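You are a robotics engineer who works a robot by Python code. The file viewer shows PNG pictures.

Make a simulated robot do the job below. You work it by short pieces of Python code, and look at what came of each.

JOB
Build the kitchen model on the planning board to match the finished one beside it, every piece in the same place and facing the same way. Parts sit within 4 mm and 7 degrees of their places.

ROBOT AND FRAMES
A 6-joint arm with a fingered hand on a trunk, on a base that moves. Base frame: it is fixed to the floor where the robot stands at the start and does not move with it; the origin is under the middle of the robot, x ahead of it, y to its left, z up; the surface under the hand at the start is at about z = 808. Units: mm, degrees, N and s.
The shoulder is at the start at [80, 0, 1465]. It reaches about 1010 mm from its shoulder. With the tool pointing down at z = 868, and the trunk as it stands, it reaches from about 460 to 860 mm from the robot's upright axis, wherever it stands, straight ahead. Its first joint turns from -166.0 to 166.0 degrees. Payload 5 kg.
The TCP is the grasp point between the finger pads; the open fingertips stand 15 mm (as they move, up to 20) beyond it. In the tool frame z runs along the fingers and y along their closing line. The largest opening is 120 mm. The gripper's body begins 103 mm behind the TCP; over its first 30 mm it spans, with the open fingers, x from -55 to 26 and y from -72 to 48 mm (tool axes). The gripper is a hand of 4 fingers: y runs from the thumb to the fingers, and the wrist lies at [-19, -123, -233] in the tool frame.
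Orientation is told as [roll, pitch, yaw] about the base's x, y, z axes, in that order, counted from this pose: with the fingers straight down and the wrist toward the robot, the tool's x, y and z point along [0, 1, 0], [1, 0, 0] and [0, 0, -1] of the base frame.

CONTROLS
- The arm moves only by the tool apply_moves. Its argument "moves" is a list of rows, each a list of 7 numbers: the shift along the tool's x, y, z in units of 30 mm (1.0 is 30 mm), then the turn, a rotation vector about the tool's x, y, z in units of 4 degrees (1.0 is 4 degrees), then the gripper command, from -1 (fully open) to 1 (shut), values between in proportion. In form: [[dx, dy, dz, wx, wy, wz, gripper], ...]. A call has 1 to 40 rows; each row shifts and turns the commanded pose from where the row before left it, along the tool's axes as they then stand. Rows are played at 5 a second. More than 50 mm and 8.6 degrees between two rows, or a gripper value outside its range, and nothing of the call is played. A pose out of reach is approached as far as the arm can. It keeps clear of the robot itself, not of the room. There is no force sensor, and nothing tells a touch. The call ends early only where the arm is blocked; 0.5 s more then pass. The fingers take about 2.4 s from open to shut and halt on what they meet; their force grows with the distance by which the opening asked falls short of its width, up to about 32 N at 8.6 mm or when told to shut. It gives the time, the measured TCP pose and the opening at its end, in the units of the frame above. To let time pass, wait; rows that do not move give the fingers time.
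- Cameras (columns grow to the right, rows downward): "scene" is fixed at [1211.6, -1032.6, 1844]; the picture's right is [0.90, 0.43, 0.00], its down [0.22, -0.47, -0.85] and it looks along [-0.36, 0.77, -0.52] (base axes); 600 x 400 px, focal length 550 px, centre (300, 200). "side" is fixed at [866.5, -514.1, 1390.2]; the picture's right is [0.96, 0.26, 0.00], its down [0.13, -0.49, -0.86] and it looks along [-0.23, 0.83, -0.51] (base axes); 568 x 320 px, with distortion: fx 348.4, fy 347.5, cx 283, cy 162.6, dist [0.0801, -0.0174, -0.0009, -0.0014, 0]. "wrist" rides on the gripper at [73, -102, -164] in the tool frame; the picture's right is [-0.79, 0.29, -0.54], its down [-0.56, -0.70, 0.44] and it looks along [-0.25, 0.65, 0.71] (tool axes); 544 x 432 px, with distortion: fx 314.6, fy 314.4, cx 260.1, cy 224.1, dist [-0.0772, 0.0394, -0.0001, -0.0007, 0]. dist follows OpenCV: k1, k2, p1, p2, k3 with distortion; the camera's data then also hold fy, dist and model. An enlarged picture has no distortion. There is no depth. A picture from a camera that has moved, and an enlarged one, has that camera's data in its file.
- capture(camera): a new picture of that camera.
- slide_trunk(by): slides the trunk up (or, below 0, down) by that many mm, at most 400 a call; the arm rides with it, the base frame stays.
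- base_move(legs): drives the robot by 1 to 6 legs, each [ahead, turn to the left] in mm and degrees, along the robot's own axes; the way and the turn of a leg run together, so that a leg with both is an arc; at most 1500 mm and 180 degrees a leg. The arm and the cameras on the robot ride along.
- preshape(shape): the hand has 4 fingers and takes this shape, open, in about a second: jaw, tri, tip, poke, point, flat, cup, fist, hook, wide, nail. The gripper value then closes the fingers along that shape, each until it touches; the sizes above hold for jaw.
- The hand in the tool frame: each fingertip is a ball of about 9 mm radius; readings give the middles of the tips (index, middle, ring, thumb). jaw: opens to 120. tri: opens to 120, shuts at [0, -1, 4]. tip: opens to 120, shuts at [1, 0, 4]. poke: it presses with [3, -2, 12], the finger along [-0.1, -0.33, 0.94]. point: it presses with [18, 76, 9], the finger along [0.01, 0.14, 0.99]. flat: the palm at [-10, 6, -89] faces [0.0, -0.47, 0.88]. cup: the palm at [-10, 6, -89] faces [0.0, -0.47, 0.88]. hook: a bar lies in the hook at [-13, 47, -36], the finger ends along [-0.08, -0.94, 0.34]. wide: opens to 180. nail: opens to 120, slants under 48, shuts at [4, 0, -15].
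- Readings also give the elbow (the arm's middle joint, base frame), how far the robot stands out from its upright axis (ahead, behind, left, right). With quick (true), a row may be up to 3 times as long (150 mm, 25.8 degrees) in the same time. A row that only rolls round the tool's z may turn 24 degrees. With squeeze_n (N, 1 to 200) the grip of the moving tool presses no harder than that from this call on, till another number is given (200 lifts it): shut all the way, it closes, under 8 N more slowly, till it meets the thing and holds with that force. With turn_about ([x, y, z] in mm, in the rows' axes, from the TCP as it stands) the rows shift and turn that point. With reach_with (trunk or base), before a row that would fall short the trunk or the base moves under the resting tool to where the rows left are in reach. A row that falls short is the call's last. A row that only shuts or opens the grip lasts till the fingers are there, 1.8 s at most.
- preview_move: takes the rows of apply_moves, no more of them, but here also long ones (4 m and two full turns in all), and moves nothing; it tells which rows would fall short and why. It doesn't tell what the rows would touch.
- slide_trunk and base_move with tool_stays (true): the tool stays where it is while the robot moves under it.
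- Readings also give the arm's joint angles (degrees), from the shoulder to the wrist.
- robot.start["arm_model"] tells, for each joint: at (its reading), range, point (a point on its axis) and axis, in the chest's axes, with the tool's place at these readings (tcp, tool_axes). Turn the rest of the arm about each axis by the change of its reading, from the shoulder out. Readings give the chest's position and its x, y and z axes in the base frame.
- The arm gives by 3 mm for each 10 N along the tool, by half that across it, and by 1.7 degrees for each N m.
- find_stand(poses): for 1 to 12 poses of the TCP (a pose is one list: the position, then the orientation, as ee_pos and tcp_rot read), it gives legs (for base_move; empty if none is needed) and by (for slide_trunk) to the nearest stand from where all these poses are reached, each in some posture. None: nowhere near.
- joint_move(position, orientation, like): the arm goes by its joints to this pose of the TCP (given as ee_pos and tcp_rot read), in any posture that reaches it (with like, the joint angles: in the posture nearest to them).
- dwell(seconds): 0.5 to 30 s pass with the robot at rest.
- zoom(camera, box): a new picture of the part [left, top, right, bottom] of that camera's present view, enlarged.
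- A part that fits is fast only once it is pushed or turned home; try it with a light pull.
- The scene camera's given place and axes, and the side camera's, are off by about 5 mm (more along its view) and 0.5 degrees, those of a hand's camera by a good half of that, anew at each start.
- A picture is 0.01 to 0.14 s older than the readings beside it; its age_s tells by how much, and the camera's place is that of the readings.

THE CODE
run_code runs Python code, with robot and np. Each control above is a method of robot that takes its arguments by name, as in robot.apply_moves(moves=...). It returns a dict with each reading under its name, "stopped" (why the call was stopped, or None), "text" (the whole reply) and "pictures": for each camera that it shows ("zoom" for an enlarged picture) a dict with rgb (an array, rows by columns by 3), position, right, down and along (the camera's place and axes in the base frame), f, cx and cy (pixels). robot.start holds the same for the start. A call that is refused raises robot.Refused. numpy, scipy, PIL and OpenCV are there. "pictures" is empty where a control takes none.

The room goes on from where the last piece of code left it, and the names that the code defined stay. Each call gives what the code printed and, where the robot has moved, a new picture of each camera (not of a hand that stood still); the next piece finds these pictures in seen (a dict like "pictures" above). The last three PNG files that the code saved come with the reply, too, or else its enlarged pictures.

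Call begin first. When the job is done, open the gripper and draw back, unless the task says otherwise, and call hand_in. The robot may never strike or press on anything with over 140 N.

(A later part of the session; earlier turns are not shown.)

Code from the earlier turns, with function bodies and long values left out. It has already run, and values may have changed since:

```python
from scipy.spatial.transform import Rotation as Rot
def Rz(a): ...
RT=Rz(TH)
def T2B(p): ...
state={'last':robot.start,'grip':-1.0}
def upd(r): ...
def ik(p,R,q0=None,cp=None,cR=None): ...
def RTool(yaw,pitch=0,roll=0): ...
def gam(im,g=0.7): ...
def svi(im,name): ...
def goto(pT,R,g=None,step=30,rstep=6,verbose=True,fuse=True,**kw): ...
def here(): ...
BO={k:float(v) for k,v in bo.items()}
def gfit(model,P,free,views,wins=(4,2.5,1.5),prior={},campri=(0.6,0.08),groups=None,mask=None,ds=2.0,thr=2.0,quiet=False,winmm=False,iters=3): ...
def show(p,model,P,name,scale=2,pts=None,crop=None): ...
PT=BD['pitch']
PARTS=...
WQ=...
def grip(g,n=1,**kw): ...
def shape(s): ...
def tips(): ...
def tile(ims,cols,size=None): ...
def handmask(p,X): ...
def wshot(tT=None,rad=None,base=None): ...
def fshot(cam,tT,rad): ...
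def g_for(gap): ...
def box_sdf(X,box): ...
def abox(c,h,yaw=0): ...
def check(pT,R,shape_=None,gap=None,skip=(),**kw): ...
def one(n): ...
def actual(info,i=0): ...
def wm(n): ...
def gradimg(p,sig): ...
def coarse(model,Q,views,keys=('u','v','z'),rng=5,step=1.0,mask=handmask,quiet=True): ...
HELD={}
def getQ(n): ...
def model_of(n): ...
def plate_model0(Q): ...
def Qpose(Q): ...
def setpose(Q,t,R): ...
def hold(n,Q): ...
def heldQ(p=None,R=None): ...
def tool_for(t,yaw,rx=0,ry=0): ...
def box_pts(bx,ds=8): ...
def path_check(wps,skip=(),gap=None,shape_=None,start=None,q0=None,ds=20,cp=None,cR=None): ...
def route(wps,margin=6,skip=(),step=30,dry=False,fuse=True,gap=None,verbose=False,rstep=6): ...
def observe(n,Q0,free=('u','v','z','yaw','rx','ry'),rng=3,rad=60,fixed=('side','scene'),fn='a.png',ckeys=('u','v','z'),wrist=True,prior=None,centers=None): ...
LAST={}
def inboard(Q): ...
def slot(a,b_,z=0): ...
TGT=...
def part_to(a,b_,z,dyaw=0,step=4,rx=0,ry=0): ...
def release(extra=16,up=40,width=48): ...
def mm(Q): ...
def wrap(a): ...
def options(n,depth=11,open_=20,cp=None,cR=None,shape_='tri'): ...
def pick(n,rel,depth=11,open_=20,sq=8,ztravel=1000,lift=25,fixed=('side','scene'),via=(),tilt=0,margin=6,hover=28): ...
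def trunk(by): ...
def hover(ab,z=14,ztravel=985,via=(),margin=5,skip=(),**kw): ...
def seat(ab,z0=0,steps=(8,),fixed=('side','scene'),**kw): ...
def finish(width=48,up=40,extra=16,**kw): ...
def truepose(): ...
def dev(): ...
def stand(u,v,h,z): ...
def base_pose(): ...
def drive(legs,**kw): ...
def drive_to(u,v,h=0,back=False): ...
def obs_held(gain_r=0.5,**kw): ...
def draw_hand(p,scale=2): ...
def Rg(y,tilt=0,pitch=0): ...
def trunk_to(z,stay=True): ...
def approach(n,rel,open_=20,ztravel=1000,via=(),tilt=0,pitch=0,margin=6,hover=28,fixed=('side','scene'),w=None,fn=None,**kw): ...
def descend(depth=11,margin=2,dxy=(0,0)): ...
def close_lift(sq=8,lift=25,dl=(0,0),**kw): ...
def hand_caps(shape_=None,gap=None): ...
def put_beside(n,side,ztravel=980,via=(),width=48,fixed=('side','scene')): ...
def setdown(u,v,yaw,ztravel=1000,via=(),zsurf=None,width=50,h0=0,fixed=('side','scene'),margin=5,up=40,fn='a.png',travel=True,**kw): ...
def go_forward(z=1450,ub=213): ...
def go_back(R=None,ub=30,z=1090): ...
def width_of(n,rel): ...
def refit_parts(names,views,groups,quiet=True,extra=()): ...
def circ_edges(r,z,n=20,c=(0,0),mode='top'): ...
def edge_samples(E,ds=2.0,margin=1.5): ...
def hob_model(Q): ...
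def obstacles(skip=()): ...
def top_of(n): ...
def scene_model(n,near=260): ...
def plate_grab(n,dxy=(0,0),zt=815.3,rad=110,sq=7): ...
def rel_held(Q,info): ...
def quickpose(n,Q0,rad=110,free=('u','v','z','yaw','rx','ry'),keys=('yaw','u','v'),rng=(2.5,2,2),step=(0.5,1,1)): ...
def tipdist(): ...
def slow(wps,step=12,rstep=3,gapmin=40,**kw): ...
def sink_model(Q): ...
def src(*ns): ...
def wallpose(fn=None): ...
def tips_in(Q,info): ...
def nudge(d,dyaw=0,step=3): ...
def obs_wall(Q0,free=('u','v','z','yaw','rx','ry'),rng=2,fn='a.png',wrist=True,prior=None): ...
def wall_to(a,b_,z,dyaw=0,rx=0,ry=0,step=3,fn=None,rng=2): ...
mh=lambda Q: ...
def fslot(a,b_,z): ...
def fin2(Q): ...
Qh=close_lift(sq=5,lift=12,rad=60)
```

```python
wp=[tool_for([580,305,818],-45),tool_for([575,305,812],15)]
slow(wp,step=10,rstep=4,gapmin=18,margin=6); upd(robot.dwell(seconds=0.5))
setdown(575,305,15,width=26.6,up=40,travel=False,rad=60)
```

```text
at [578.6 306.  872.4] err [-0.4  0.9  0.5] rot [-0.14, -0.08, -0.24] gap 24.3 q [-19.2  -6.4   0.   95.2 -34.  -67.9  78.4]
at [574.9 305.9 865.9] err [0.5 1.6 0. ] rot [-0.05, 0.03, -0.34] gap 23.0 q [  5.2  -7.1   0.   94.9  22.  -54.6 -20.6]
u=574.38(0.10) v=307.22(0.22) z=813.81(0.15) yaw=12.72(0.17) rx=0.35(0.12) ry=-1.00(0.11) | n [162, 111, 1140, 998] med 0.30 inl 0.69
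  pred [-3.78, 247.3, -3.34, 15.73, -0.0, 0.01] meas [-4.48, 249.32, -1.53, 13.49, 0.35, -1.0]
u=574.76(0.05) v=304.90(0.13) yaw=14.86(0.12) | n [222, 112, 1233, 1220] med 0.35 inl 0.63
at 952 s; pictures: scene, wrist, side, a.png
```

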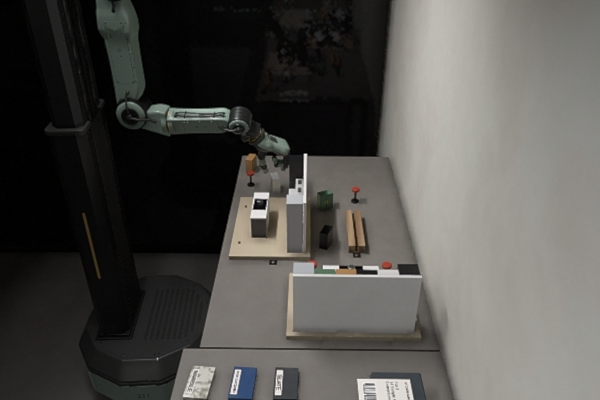

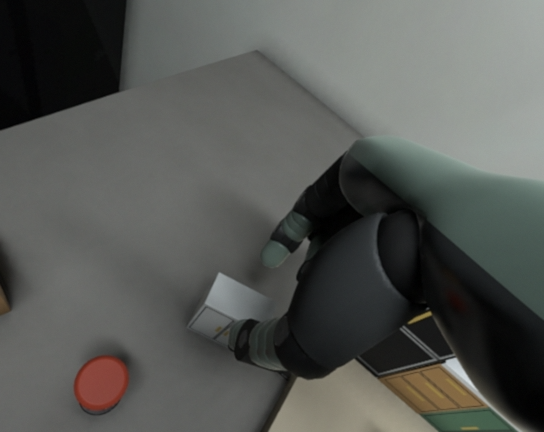

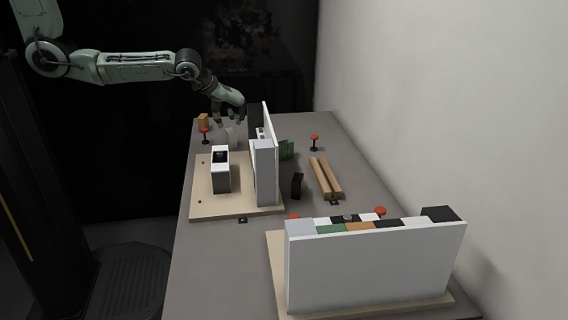

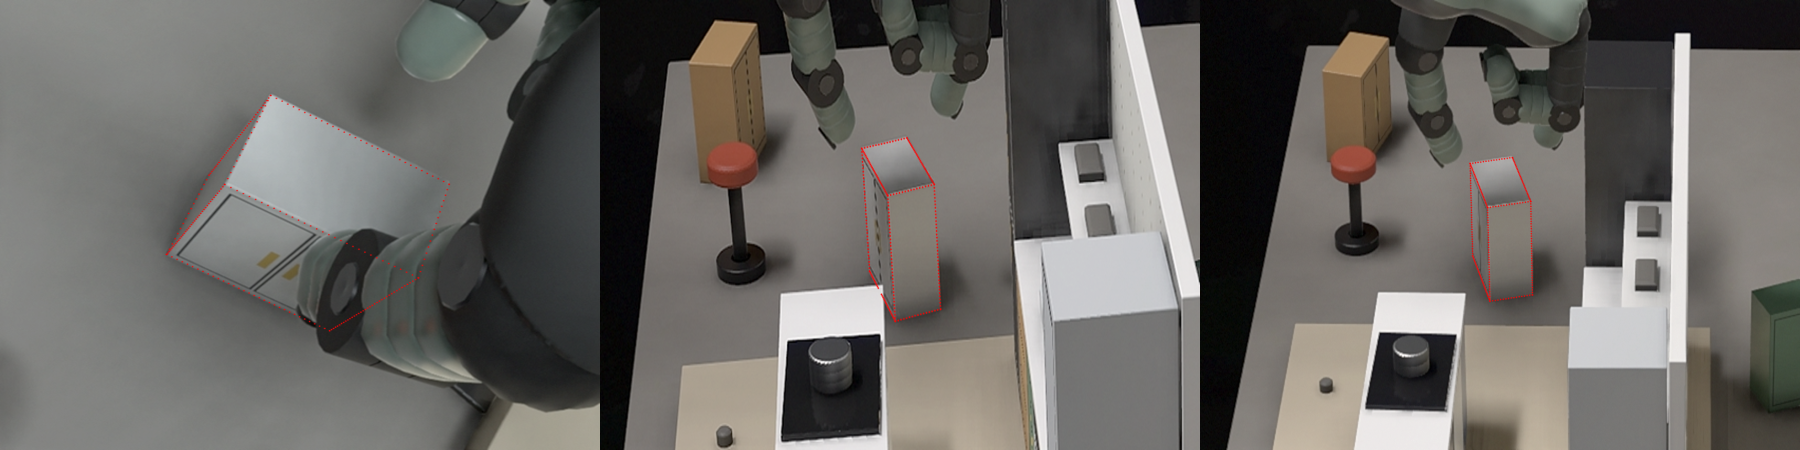

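```python
def tips2(Q,info):
    t=tips_in(Q,info); return [t[0],t[2]]
approach('wwhite',-90,open_=16,ztravel=915,tilt=10,pitch=0,margin=6,hover=25,rad=60,fn=None)
descend(depth=1.5,margin=2); upd(robot.dwell(seconds=0.5))
Qm,info=observe('wwhite',PARTS['wwhite'],free=('u','v','yaw'),rng=0,rad=60); print(tips2(Qm,info))
```

```text
at [574.2 305.2 884.6] err [-0.6  0.3  1.1] rot [0.0, -0.0, 0.04] gap 67.6 q [-24.6   1.3   0.   89.4 -38.1 -90.2 105.5]
u=574.78(0.04) v=304.27(0.10) yaw=15.62(0.06) | n [1478, 192, 1193, 1171] med 0.34 inl 0.65
moved by [ 0.  -0.6  0.8] off [-0.6 -0.4  0.6]
at [574.7 303.3 855.4] err [ 0.  -0.  -1.3] rot [0.12, -0.07, -0.12] gap 67.6 q [-24.4   1.6   0.   84.3 -38.2 -86.  107.9]
u=574.65(0.06) v=304.70(0.11) yaw=15.48(0.07) | n [1485, 192, 1143, 1072] med 0.36 inl 0.63
[[-0.7, -43.5, 51.7], [-0.0, 42.2, 52.5]]
at 960 s; pictures: scene, wrist, side, a.png
```

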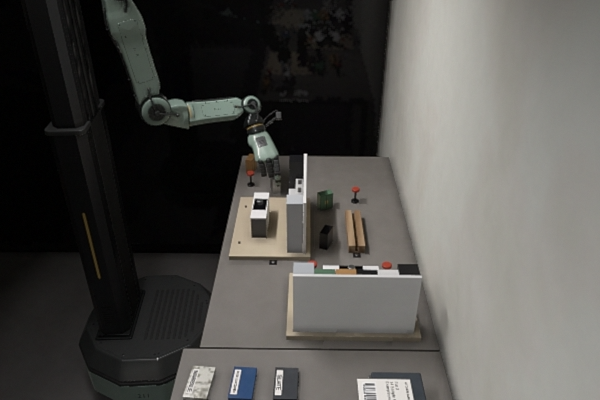

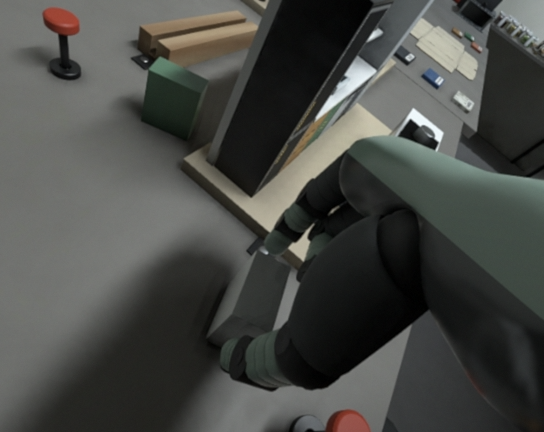

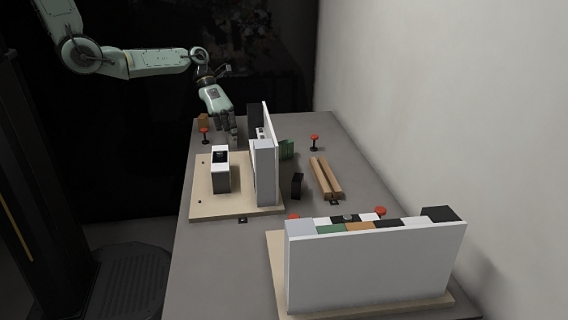

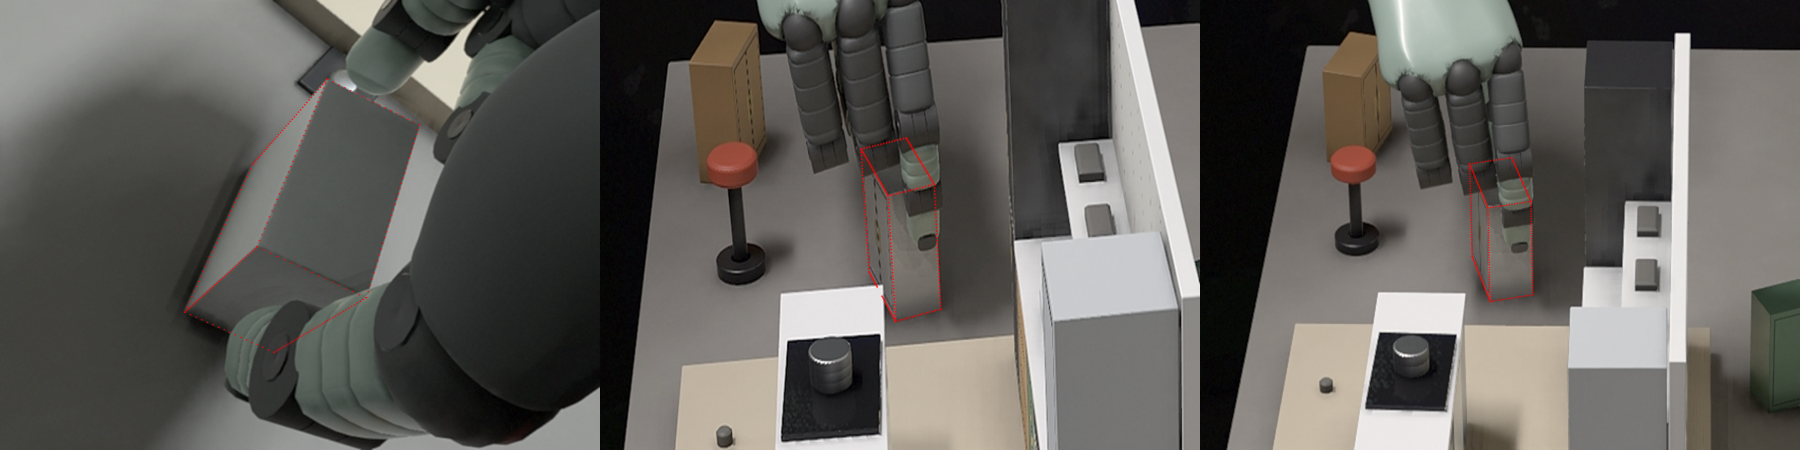

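```python
PARTS['wwhite'].update(Qm)
Qh=close_lift(sq=5,lift=15,rad=60,fn=None); print(tips2(Qh,LAST['info']))
wb=inboard(WQ); ZS=wb[2]+WQ['s1']; AS=wb[0]+WQ['sa']; BS=wb[1]; print('shelf z',ZS,'stud a',AS,'b0',BS)
def leanpose(bf,th,h=0,da=0,db=0):
    s=np.sign(th) if th else 1; be=bf-s*25
    return (AS+da,be+s*25*np.cos(np.radians(th))+db,ZS+25*abs(np.sin(np.radians(th)))+h)
TH_=19; bf=BS+1.5*PT
a_,b_,z_=leanpose(bf,TH_)
wp=[tool_for([575,290,930],10),tool_for(slot(10,90,ZS+25),BO['yaw'],10),tool_for(slot(40,b_-8,z_+18),BO['yaw'],TH_)]
slow(wp,step=12,rstep=3,gapmin=40,margin=6); upd(robot.dwell(seconds=0.5))
Qh=obs_held(gain_r=1,rng=3,rad=60); print(tips2(Qh,LAST['info']))
```

```text
gap 45.3 [[1.2, 31.5, 4.9], [-10.6, -3.3, -66.7], [-33.2, -6.2, -75.7], [0.3, -34.3, 2.4]]
u=574.61(0.06) v=305.18(0.12) z=815.03(0.10) yaw=15.85(0.07) rx=0.71(0.18) ry=-0.48(0.06) | n [1504, 199, 1139, 1024] med 0.35 inl 0.65
  pred [-4.29, 247.18, -0.34, 16.25, 0.0, 0.0] meas [-4.23, 247.27, -0.32, 16.62, 0.71, -0.48]
[[1.0, -32.9, 52.0], [0.0, 33.0, 53.6]]
shelf z 115.6933544615051 stud a 88.11606665617967 b0 0.15
at [574.1 289.2 987.2] err [-1.2  0.2  0.5] rot [0.2, 0.06, 0.03] gap 45.3 q [ -22.9    2.9    0.   104.5  -40.2 -105.9   97.1]
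at [ 586.7  134.7 1013.1] err [ 0.  -2.2  1.5] rot [0.0, -0.31, -0.04] gap 44.0 q [   4.1    3.6    0.   111.3  -28.7 -104.    83.9]
at [ 616.2  105.7 1009.7] err [-0.   0.3 -0.7] rot [0.01, 0.04, 0.13] gap 44.0 q [  13.4    8.8    0.   106.2  -17.9 -103.2   78.9]
u=615.43(0.05) v=122.65(0.08) z=956.77(0.20) yaw=-0.02(0.06) rx=17.95(0.17) ry=0.55(0.06) | n [1517, 517, 817, 554] med 0.28 inl 0.72
  pred [39.98, 67.57, 141.75, 0.02, 19.0, 0.01] meas [39.05, 65.31, 141.43, 0.75, 17.95, 0.55]
[[0.7, -31.6, 52.3], [-0.2, 32.7, 52.4]]
at 971 s; pictures: scene, wrist, side, a.png
```

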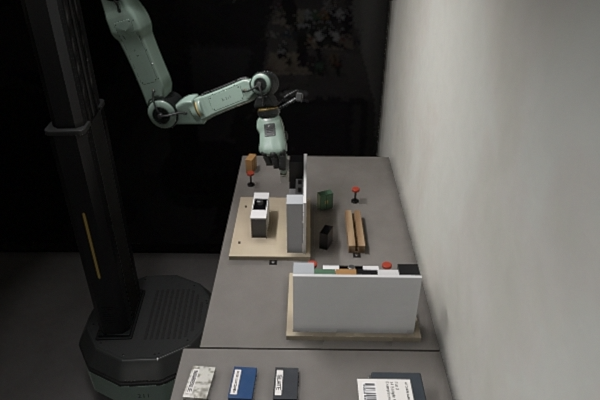

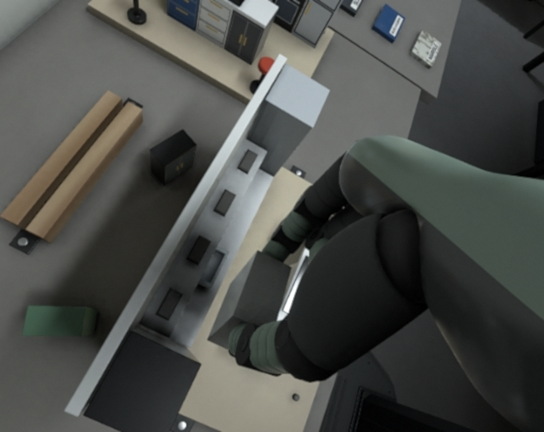

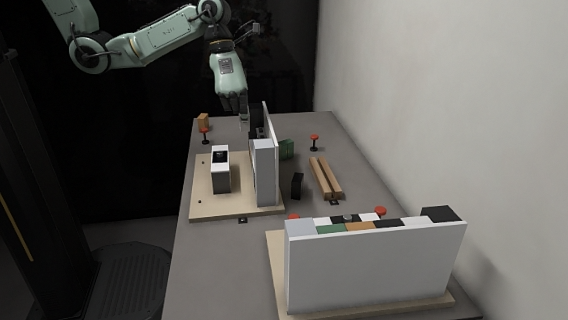

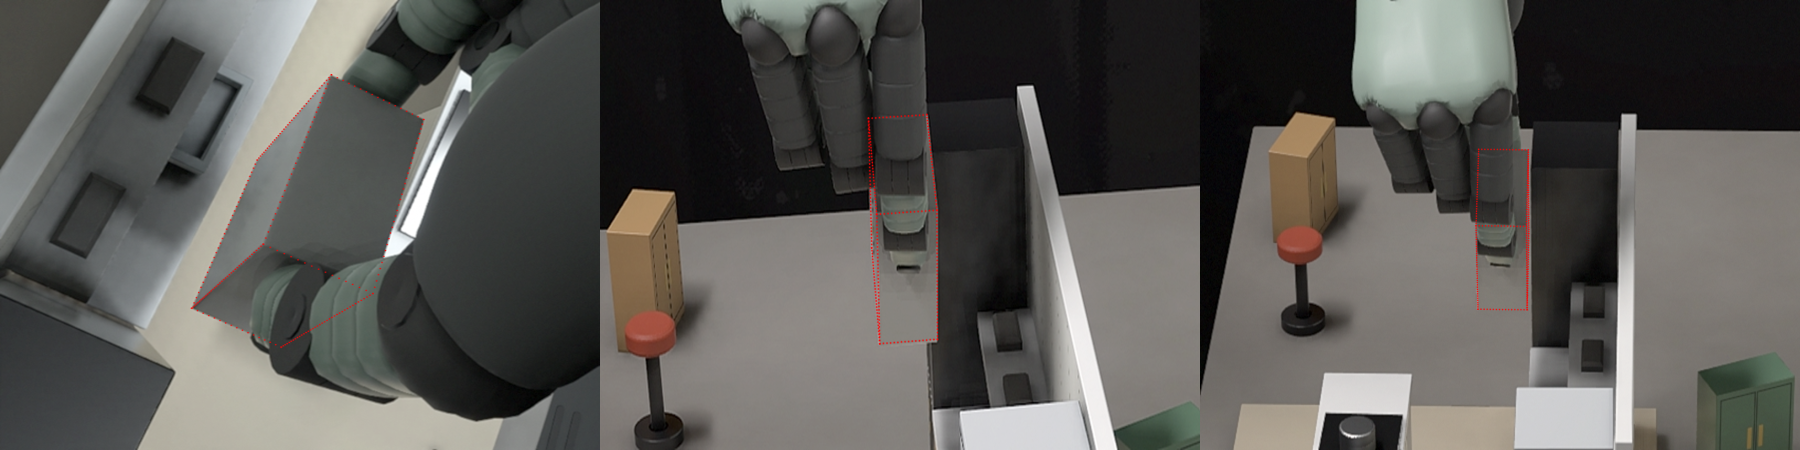

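```python
def lean_to(bf,th,h,da=0,db=0,step=4,fn=None,rng=1,gain=0.7,**kw):
    a_,b_,z_=leanpose(bf,th,h,da,db); pt,Rt_=tool_for(slot(a_,b_,z_),BO['yaw'],th,0)
    goto(pt,Rt_,step=step,rstep=1,fuse=False,verbose=False); upd(robot.dwell(seconds=0.5))
    Q=obs_held(gain_r=gain,rng=rng,rad=60,fn=fn,**kw); lean_report(Q,bf,th); return Q
def lean_report(Q,bf,th):
    s=np.sign(th) if th else 1; t,R=Qpose(Q); e=(t+R@[0,-s*25,0]-slot(AS,bf-s*25,ZS))@Rz(BO['yaw']); tp=(t+R@[0,0,58.5]-slot(AS,bf,ZS))@Rz(BO['yaw'])
    print('   low edge off',np.round(e,2).tolist(),'top a',round(tp[0],2),'tips',tips2(Q,LAST['info']),'gap',state['last']['finger_gap']); return e
route([tool_for(slot(*leanpose(bf,TH_,12,-7,-2)),BO['yaw'],TH_)],dry=True)
Qh=lean_to(bf,TH_,12,-7,-2,step=8,rng=2)
Qh=lean_to(bf,TH_,6,-0.5,0,fn='a.png')
```

```text
route {'e': 0.0, 'dq': np.float64(3.9), 'clear': [(6.2, 'held', 'tblack', 0), (7.7, 'held', 'wall0', 0), (10.3, 'hand', 'wall0', 0), (12.0, 'held', 'wall1', 0)], 'q': array([  12.1,   13.8,    0. ,   98.4,  -16.9, -101. ,   82.1]), 'q6': (np.float64(-102.2), np.float64(-101.0)), 'elb': np.float64(98.4)}
u=657.49(0.04) v=131.44(0.14) z=950.36(0.11) yaw=-0.79(0.07) rx=19.45(0.23) ry=0.00(0.06) | n [1646, 605, 699, 521] med 0.26 inl 0.77
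  pred [81.12, 73.54, 135.83, 0.0, 19.0, 0.0] meas [80.98, 74.67, 135.01, -0.02, 19.45, 0.0]
   low edge off [-7.15, -0.8, 10.99] top a -7.14 tips [[0.8, -31.0, 53.2], [-0.3, 33.3, 52.7]] gap 44.3
u=664.38(0.15) v=132.74(0.15) z=944.03(0.15) yaw=-0.53(0.16) rx=16.63(0.31) ry=-0.08(0.14) | n [1455, 498, 679, 531] med 0.29 inl 0.72
  pred [87.62, 75.54, 129.83, 0.0, 19.0, 0.0] meas [87.85, 76.06, 128.69, 0.24, 16.63, -0.08]
   low edge off [-0.16, 0.2, 5.84] top a -0.28 tips [[0.9, -33.2, 52.4], [0.2, 31.1, 55.0]] gap 44.3
at 975 s; pictures: scene, wrist, side, a.png
```

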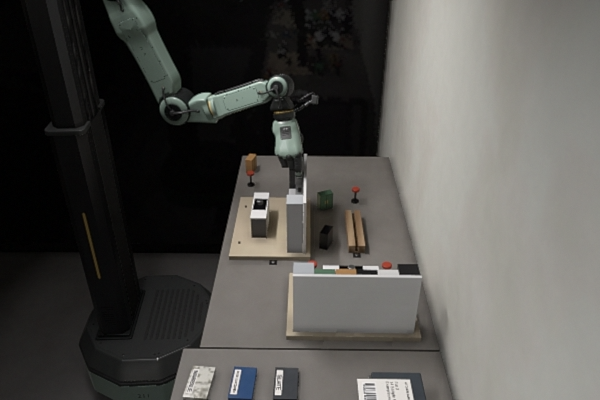

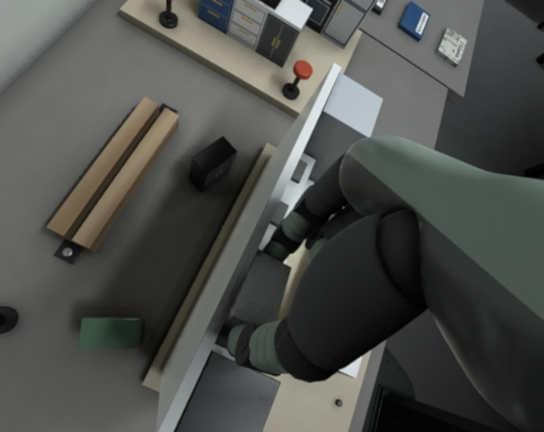

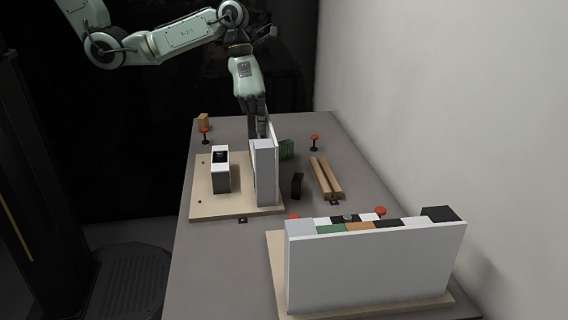

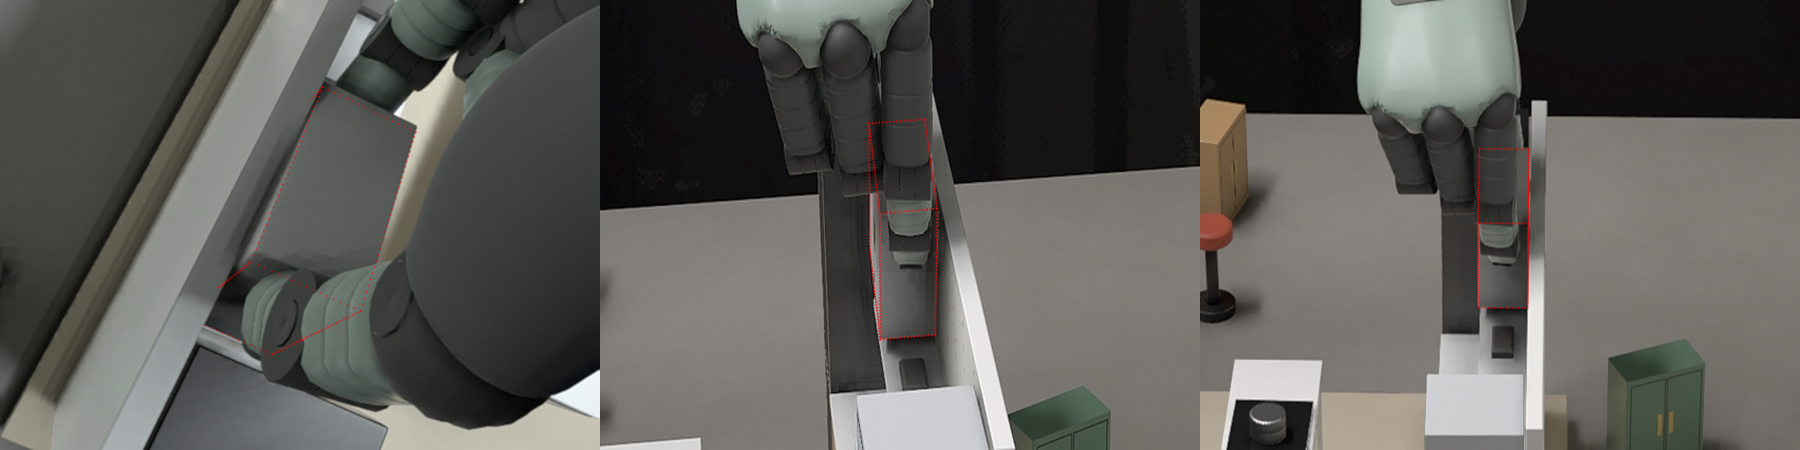

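```python
Q0={**Qh,'rx':19.0,'z':Qh['z']+0.8,'v':Qh['v']+0.3}
Qh,info=observe('wwhite',Q0,rng=1,rad=60,prior={'rx':0.15,'ry':1,'yaw':1}); lean_report(Qh,bf,TH_); hold('wwhite',Qh)
svi(gam(show(info['cams'][1],scene_model('wwhite')[0],Qh,None)),'b.png')
```

```text
u=664.48(0.14) v=133.02(0.15) z=944.74(0.13) yaw=-0.77(0.15) rx=19.01(0.12) ry=-0.05(0.13) | n [1458, 505, 682, 533] med 0.29 inl 0.73
   low edge off [-0.16, 0.8, 5.56] top a -0.22 tips [[1.0, -31.4, 53.1], [0.0, 32.9, 53.1]] gap 44.3
at 975 s; pictures: a.png, b.png
```

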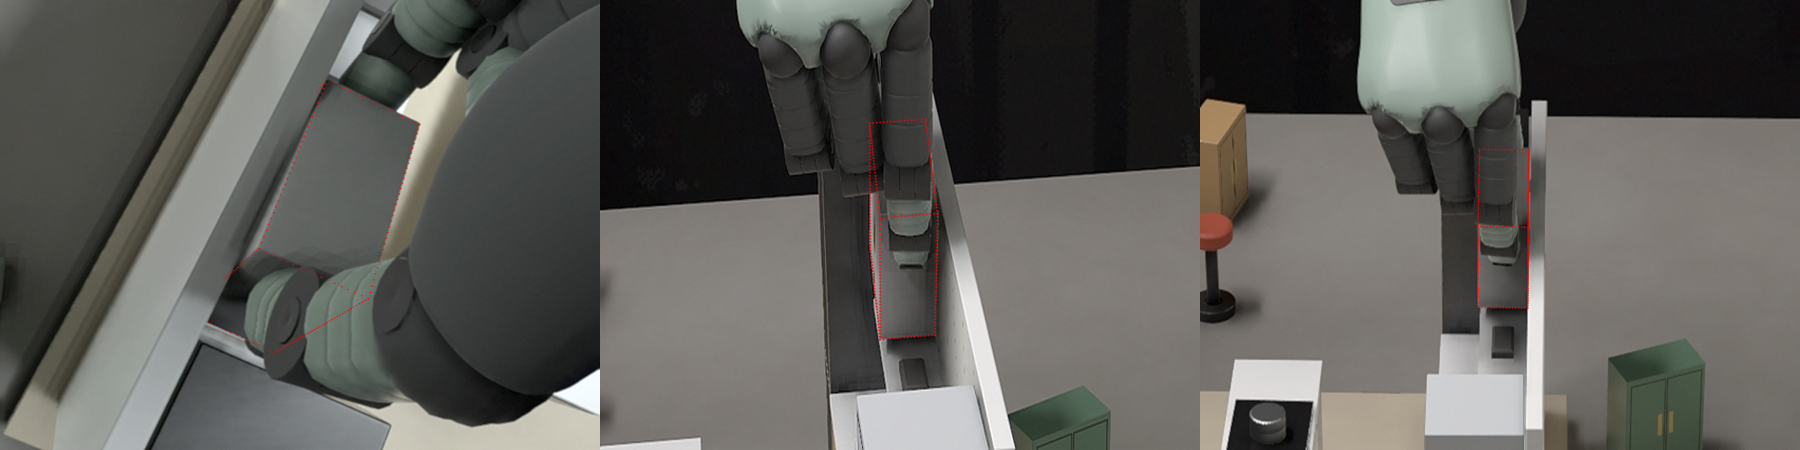

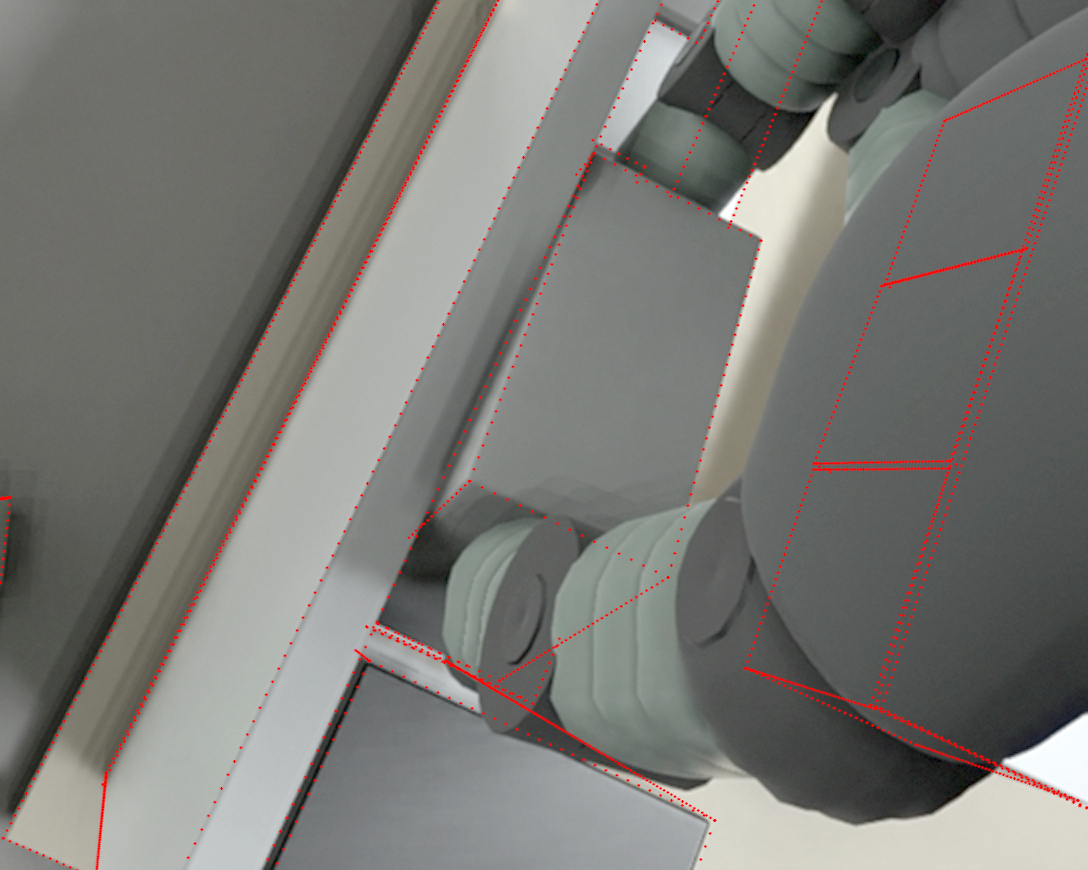

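```python
PR={'rx':0.15,'ry':1,'yaw':1}
Qh=lean_to(bf,TH_,-0.3,0,0,step=2,fn='a.png',prior=PR)
```

```text
u=665.94(0.16) v=131.51(0.17) z=940.33(0.14) yaw=-1.44(0.20) rx=19.03(0.12) ry=-0.46(0.15) | n [1442, 394, 477, 580] med 0.40 inl 0.60
  pred [88.12, 75.54, 123.53, 0.0, 19.0, 0.0] meas [89.43, 74.85, 124.99, -0.67, 19.03, -0.46]
   low edge off [1.1, -0.68, 1.14] top a 0.65 tips [[-0.8, -32.0, 51.6], [-0.3, 32.4, 53.0]] gap 44.9
at 976 s; pictures: scene, wrist, side, a.png
```

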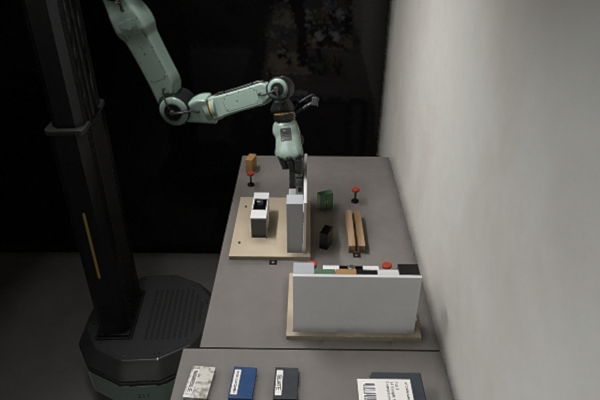

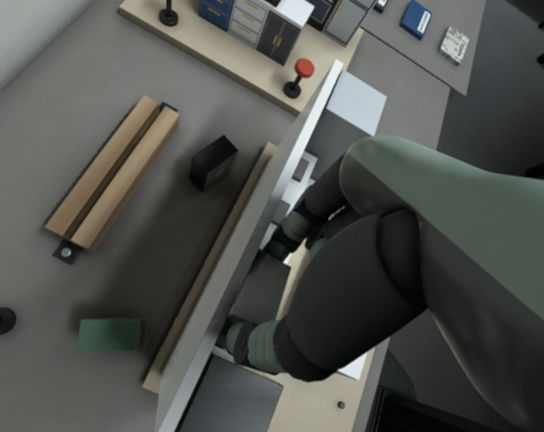

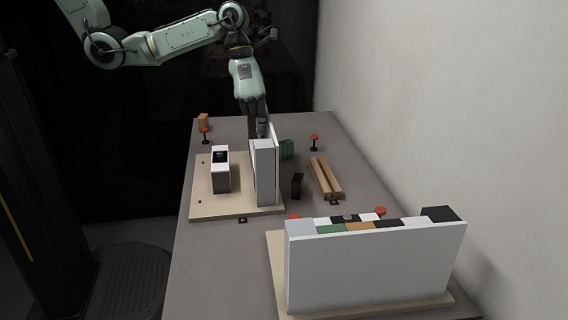

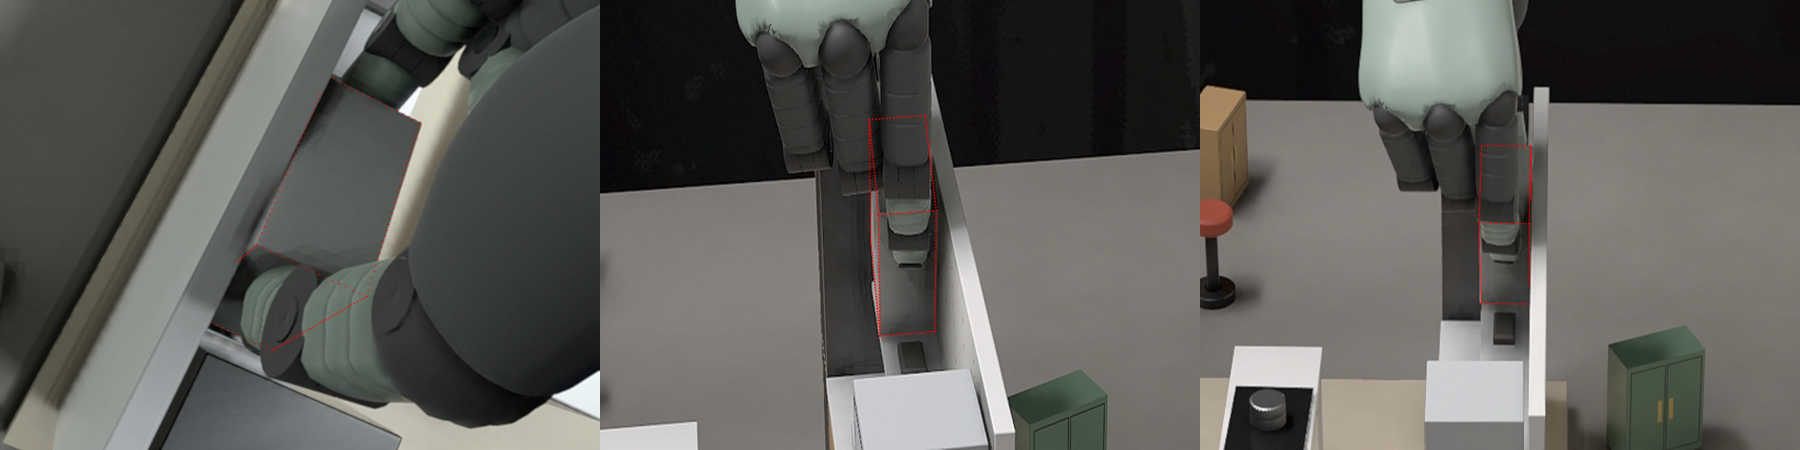

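```python
def wallpose():
    t,R=Qpose(WQ); V=[fshot(c,t+R@[0,b_,z],50) for c in('side','scene') for b_,z in((-130,170),(-140,40),(100,180))]
    m,m1=scene_model('wall'); Q,info=gfit(m1,dict(WQ),['u','yaw','ry'],V,wins=(1.6,1,0.7),groups=[-1]*6,mask=handmask,winmm=True,ds=1.5,campri=None)
    return Q
wallpose()
nudge([-0.9,0.3,-1.3])
Qh=obs_held(rng=1,rad=60,prior=PR); lean_report(Qh,bf,TH_); wallpose();
```

```text
u=681.51(0.06) yaw=-0.84(0.01) ry=0.41(0.02) | n [375, 161, 301, 15, 4, 15] med 0.21 inl 0.90
u=665.75(0.18) v=131.21(0.17) z=940.13(0.15) yaw=-1.95(0.16) rx=19.02(0.12) ry=-0.90(0.17) | n [1448, 470, 668, 582] med 0.36 inl 0.64
  pred [88.53, 75.15, 123.69, -0.47, 19.02, -0.32] meas [89.24, 74.55, 124.79, -1.18, 19.02, -0.9]
   low edge off [0.76, -0.98, 0.95] top a -0.14 tips [[-0.5, -32.5, 50.9], [-0.5, 31.9, 52.4]] gap 45.0
u=681.57(0.07) yaw=-0.87(0.01) ry=0.19(0.02) | n [374, 162, 306, 16, 4, 12] med 0.19 inl 0.90
at 977 s; pictures: scene, wrist, side, a.png
```

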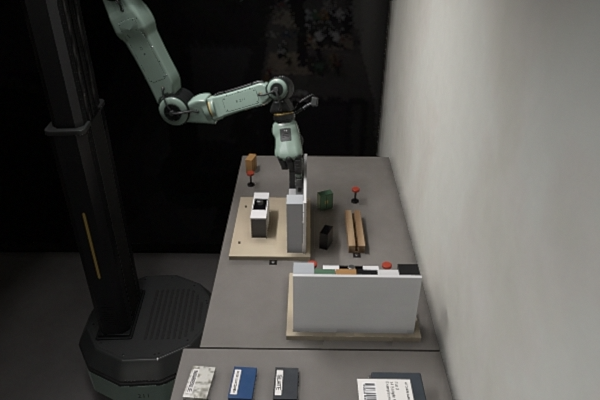

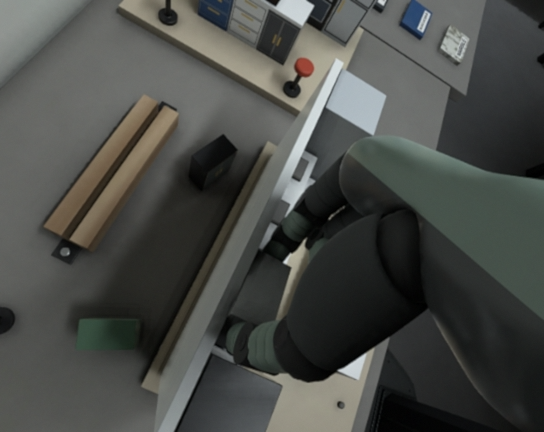

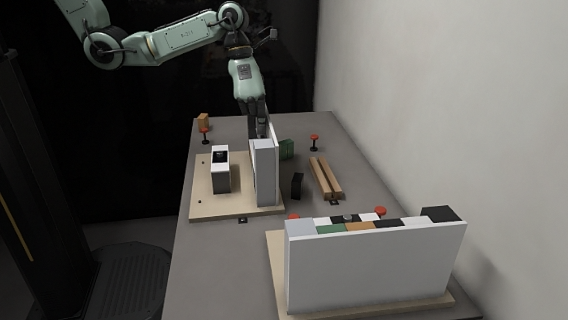

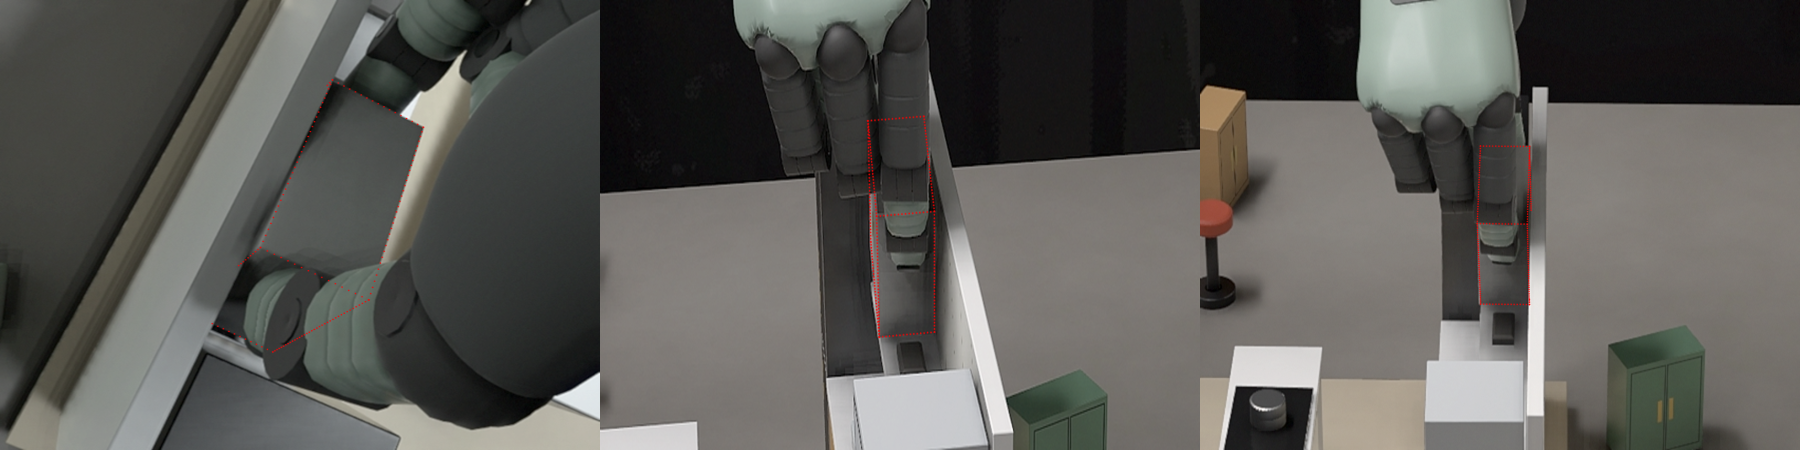

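```python
def rock_release(n,bf,gap=56):
    HELD.clear(); grip(g_for(gap)); upd(robot.dwell(seconds=0.7))
    im1=[gam(wshot(slot(AS,bf,ZS+50),60,wshot())['rgb']),gam(fshot('side',slot(AS,bf,ZS+40),60)['rgb'])]
    p_,R_=here(); goto(p_+[0,0,12],R_,step=2,fuse=False,verbose=False); goto(p_+[-8,0,50],R_,step=8,fuse=False); upd(robot.dwell(seconds=0.7))
    t=slot(AS,bf,ZS+0.7); PARTS[n].update(u=t[0],v=t[1],z=t[2],yaw=BO['yaw'],rx=0,ry=0)
    svi(tile(im1,2,(700,500)),'b.png')
    Q,info=observe(n,PARTS[n],rng=2,rad=60); print(inboard(Q),'target',round(AS,2),round(bf,2),round(ZS,2)); return Q
Qn=rock_release('wwhite',bf); wallpose();
```

```text
at [ 655.8  112.8 1042.1] err [ 0.2  0.1 -0.1] rot [0.38, 0.04, 0.4] gap 56.9 q [  12.    15.5    0.   103.   -17.4 -106.9   80. ]
u=664.56(0.16) v=132.38(0.26) z=931.59(0.09) yaw=-0.54(0.14) rx=-0.74(0.25) ry=-0.24(0.16) | n [1651, 593, 916, 586] med 0.31 inl 0.70
[88.03, 75.7, 116.24, 0.23, -0.74, -0.24] target 88.12 76.9 115.69
u=681.63(0.07) yaw=-0.88(0.01) ry=-0.06(0.02) | n [378, 161, 388, 15, 3, 9] med 0.21 inl 0.84
at 983 s; pictures: scene, wrist, side, b.png, a.png
```

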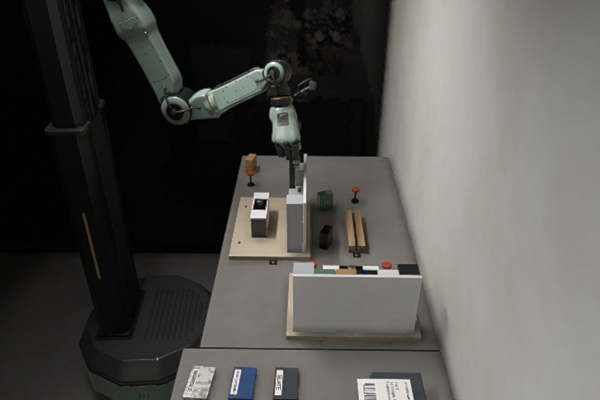

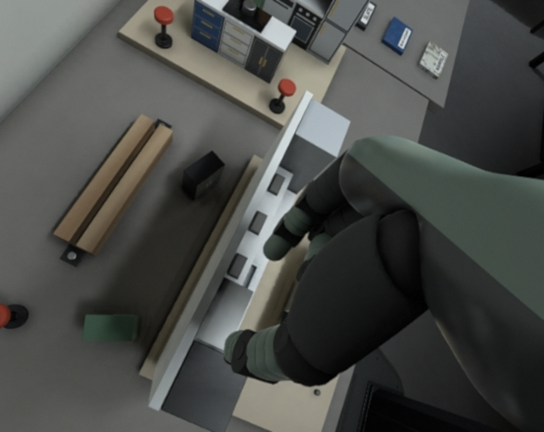

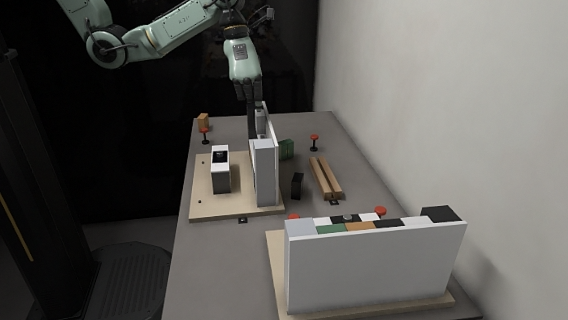

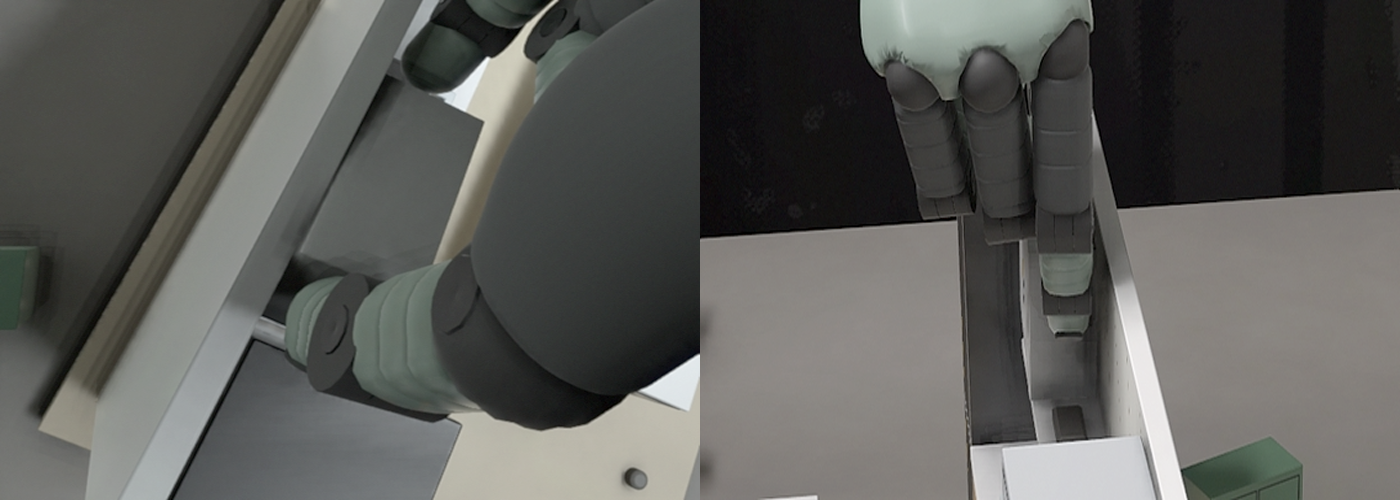

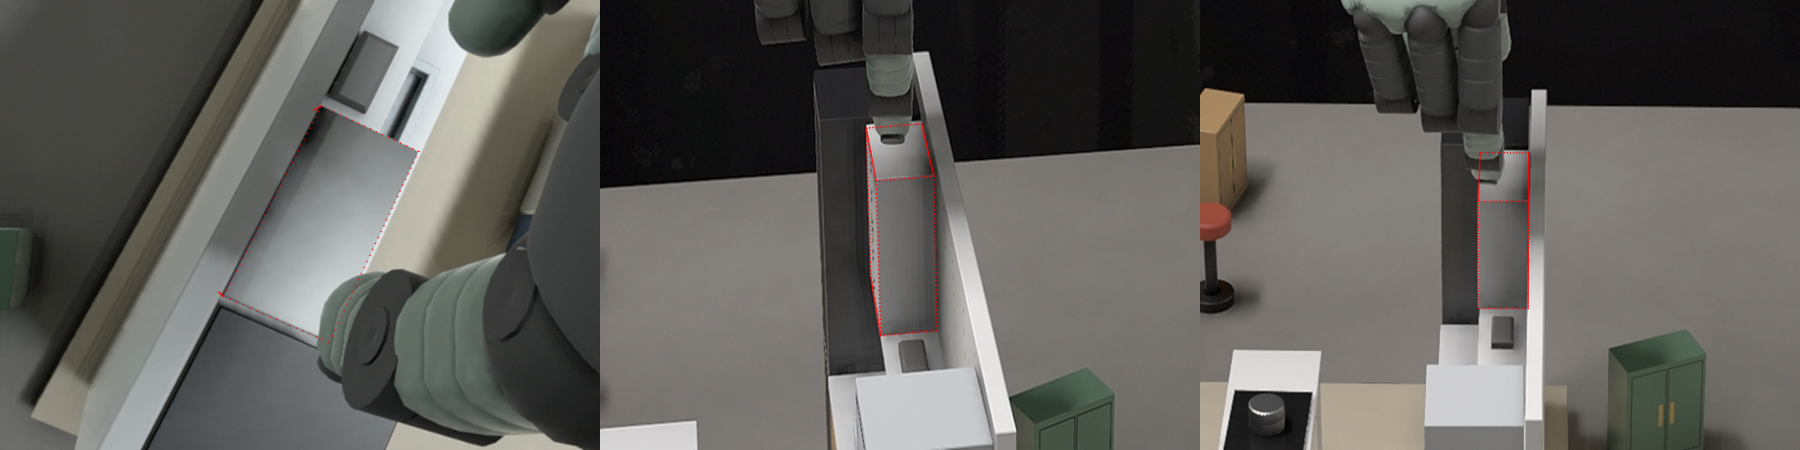

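```python
PARTS['wwhite'].update(Qn); WQ['ry']=-0.05
TGT.update(wwhite=(AS,BS+1.5*PT),wblack=(AS,BS+0.5*PT),worange=(AS,BS-0.5*PT),wgreen=(AS,BS-1.5*PT))
c,h=base_pose()
for n,rel,tl in (('wgreen',180,(-8,-12,-18)),('wblack',-90,(-4,-8,-12))):
  Q=PARTS[n]; y=wrap(Q['yaw']+rel)
  for zc in (1551,1450,1380):
    S=stand(c[0],c[1],h,zc)
    for tilt in tl:
        R=Rg(y,tilt,0); p=np.array([Q['u'],Q['v'],858.5-5]); q,e,pts=ik(T2B(p+[0,0,90]),R,[-30,25,0,90,0,-80,-y*0.8],S['cp'],S['cR'])
        cc=path_check([(p,R)],skip=(n,'table'),gap=width_of(n,rel)+16,shape_='tip',start=(p+[0,0,90],R),q0=q,**S); print(n,zc,tilt,'e',cc['e'],cc['clear'][:3],cc['q6'],cc['elb'])
```

```text
wgreen 1551 -8 e 0.0 [(12.2, 'hand', 'wall0', 0), (22.0, 'hand', 'tblack', 0), (41.2, 'hand', 'wwhite', 0)] (np.float64(-82.8), np.float64(-68.9)) 28.2
wgreen 1551 -12 e 4.6 [(22.4, 'hand', 'wall0', 0), (32.3, 'hand', 'tblack', 0), (41.6, 'hand', 'board', 0)] (np.float64(-83.8), np.float64(-65.5)) 11.9
wgreen 1551 -18 e 20.9 [(35.4, 'hand', 'wall0', 0), (41.4, 'hand', 'board', 0), (44.7, 'hand', 'tblack', 0)] (np.float64(-83.4), np.float64(-68.9)) 11.9
wgreen 1450 -8 e 0.0 [(12.2, 'hand', 'wall0', 0), (22.0, 'hand', 'tblack', 0), (41.2, 'hand', 'wwhite', 0)] (np.float64(-96.8), np.float64(-87.8)) 60.5
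wgreen 1450 -12 e 0.0 [(22.4, 'hand', 'wall0', 0), (32.3, 'hand', 'tblack', 0), (41.6, 'hand', 'board', 0)] (np.float64(-98.3), np.float64(-89.2)) 54.9
wgreen 1450 -18 e 0.0 [(35.4, 'hand', 'wall0', 0), (41.4, 'hand', 'board', 0), (44.7, 'hand', 'tblack', 0)] (np.float64(-99.9), np.float64(-90.1)) 44.3
wgreen 1380 -8 e 0.0 [(12.2, 'hand', 'wall0', 0), (22.0, 'hand', 'tblack', 0), (41.2, 'hand', 'wwhite', 0)] (np.float64(-104.9), np.float64(-97.1)) 72.1
wgreen 1380 -12 e 0.0 [(22.4, 'hand', 'wall0', 0), (32.3, 'hand', 'tblack', 0), (41.6, 'hand', 'board', 0)] (np.float64(-106.3), np.float64(-98.6)) 67.4
wgreen 1380 -18 e 0.0 [(35.4, 'hand', 'wall0', 0), (41.4, 'hand', 'board', 0), (44.7, 'hand', 'tblack', 0)] (np.float64(-108.0), np.float64(-100.2)) 59.3
wblack 1551 -4 e 47.0 [(11.4, 'hand', 'wall0', 0), (19.4, 'hand', 'counter', 0), (20.3, 'hand', 'wall1', 0)] (np.float64(-76.2), np.float64(-68.9)) 11.9
wblack 1551 -8 e 57.0 [(14.0, 'hand', 'wall0', 0), (22.1, 'hand', 'counter', 0), (23.4, 'hand', 'tgrey', 0)] (np.float64(-78.1), np.float64(-70.8)) 11.9
wblack 1551 -12 e 67.2 [(16.7, 'hand', 'wall0', 0), (25.1, 'hand', 'counter', 0), (26.1, 'hand', 'tgrey', 0)] (np.float64(-79.9), np.float64(-72.8)) 11.9
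wblack 1450 -4 e 5.2 [(11.4, 'hand', 'wall0', 0), (19.4, 'hand', 'counter', 0), (20.3, 'hand', 'wall1', 0)] (np.float64(-96.9), np.float64(-79.8)) 11.9
wblack 1450 -8 e 16.0 [(14.0, 'hand', 'wall0', 0), (22.1, 'hand', 'counter', 0), (23.4, 'hand', 'tgrey', 0)] (np.float64(-95.2), np.float64(-81.6)) 11.9
wblack 1450 -12 e 27.0 [(16.7, 'hand', 'wall0', 0), (25.1, 'hand', 'counter', 0), (26.1, 'hand', 'tgrey', 0)] (np.float64(-90.3), np.float64(-83.4)) 11.9
wblack 1380 -4 e 0.0 [(11.4, 'hand', 'wall0', 0), (19.4, 'hand', 'counter', 0), (20.3, 'hand', 'wall1', 0)] (np.float64(-106.8), np.float64(-97.3)) 41.1
wblack 1380 -8 e 0.0 [(14.0, 'hand', 'wall0', 0), (22.1, 'hand', 'counter', 0), (23.4, 'hand', 'tgrey', 0)] (np.float64(-107.0), np.float64(-95.8)) 29.9
wblack 1380 -12 e 4.6 [(16.7, 'hand', 'wall0', 0), (25.1, 'hand', 'counter', 0), (26.1, 'hand', 'tgrey', 0)] (np.float64(-106.1), np.float64(-90.5)) 11.9
at 983 s; pictures: none, as the robot has not moved
```

```python
p_,R_=here(); grip(g_for(44))
route([([690,150,1060],Rg(-60,0)),([765,195,1050],Rg(-60,-9)),([765,195,950],Rg(-67,-9))]); trunk_to(1500)
approach('wgreen',180,open_=17,ztravel=930,tilt=-9,pitch=0,margin=6,hover=28,rad=60,fn=None)
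descend(depth=6,margin=4)
Qh=close_lift(sq=5,lift=15,rad=60); print(tips2(Qh,LAST['info']))
```

```text
at [765.8 193.3 949.5] err [ 0.8 -1.7 -0.5] rot [0.05, 0.13, 0.2] gap 46.2 q [ -5.3  34.1   0.   53.5 -37.9 -86.1  74. ]
chest [-41.9, 231.2, 1500.8] tcp [765.2 193.4 948.7] [-5.3, 33.2, 0.0, 63.5, -37.8, -93.3, 68.3]
at [753.2 190.1 886.1] err [ 0.2  1.1 -0.4] rot [0.05, 0.13, -0.3] gap 46.2 q [ -5.   32.2   0.   54.9 -37.9 -85.8  74.4]
u=752.78(0.05) v=189.47(0.08) yaw=113.17(0.10) | n [515, 194, 836, 604] med 0.21 inl 0.73
moved by [-0.2  0.4  0.2] off [-0.   0.1 -1. ]
at [754.6 189.9 852.2] err [ 0.8  1.1 -0.9] rot [-0.05, -0.13, 0.03] gap 46.2 q [ -4.9  33.6   0.   46.5 -38.5 -79.8  78.5]
gap 23.2 [[2.3, 19.5, 6.0], [-10.6, -2.8, -67.6], [-33.0, -7.0, -74.9], [-0.5, -24.3, 3.8]]
u=753.89(0.07) v=188.56(0.13) z=813.71(0.10) yaw=114.24(0.11) rx=-1.01(0.11) ry=0.60(0.11) | n [484, 196, 775, 529] med 0.26 inl 0.72
  pred [174.91, 135.25, -0.34, 113.94, 0.0, 0.0] meas [176.6, 133.08, -1.63, 115.01, -1.01, 0.6]
[[-20.6, -3.0, 46.8], [23.2, -1.4, 49.8]]
at 998 s; pictures: scene, wrist, side, a.png
```

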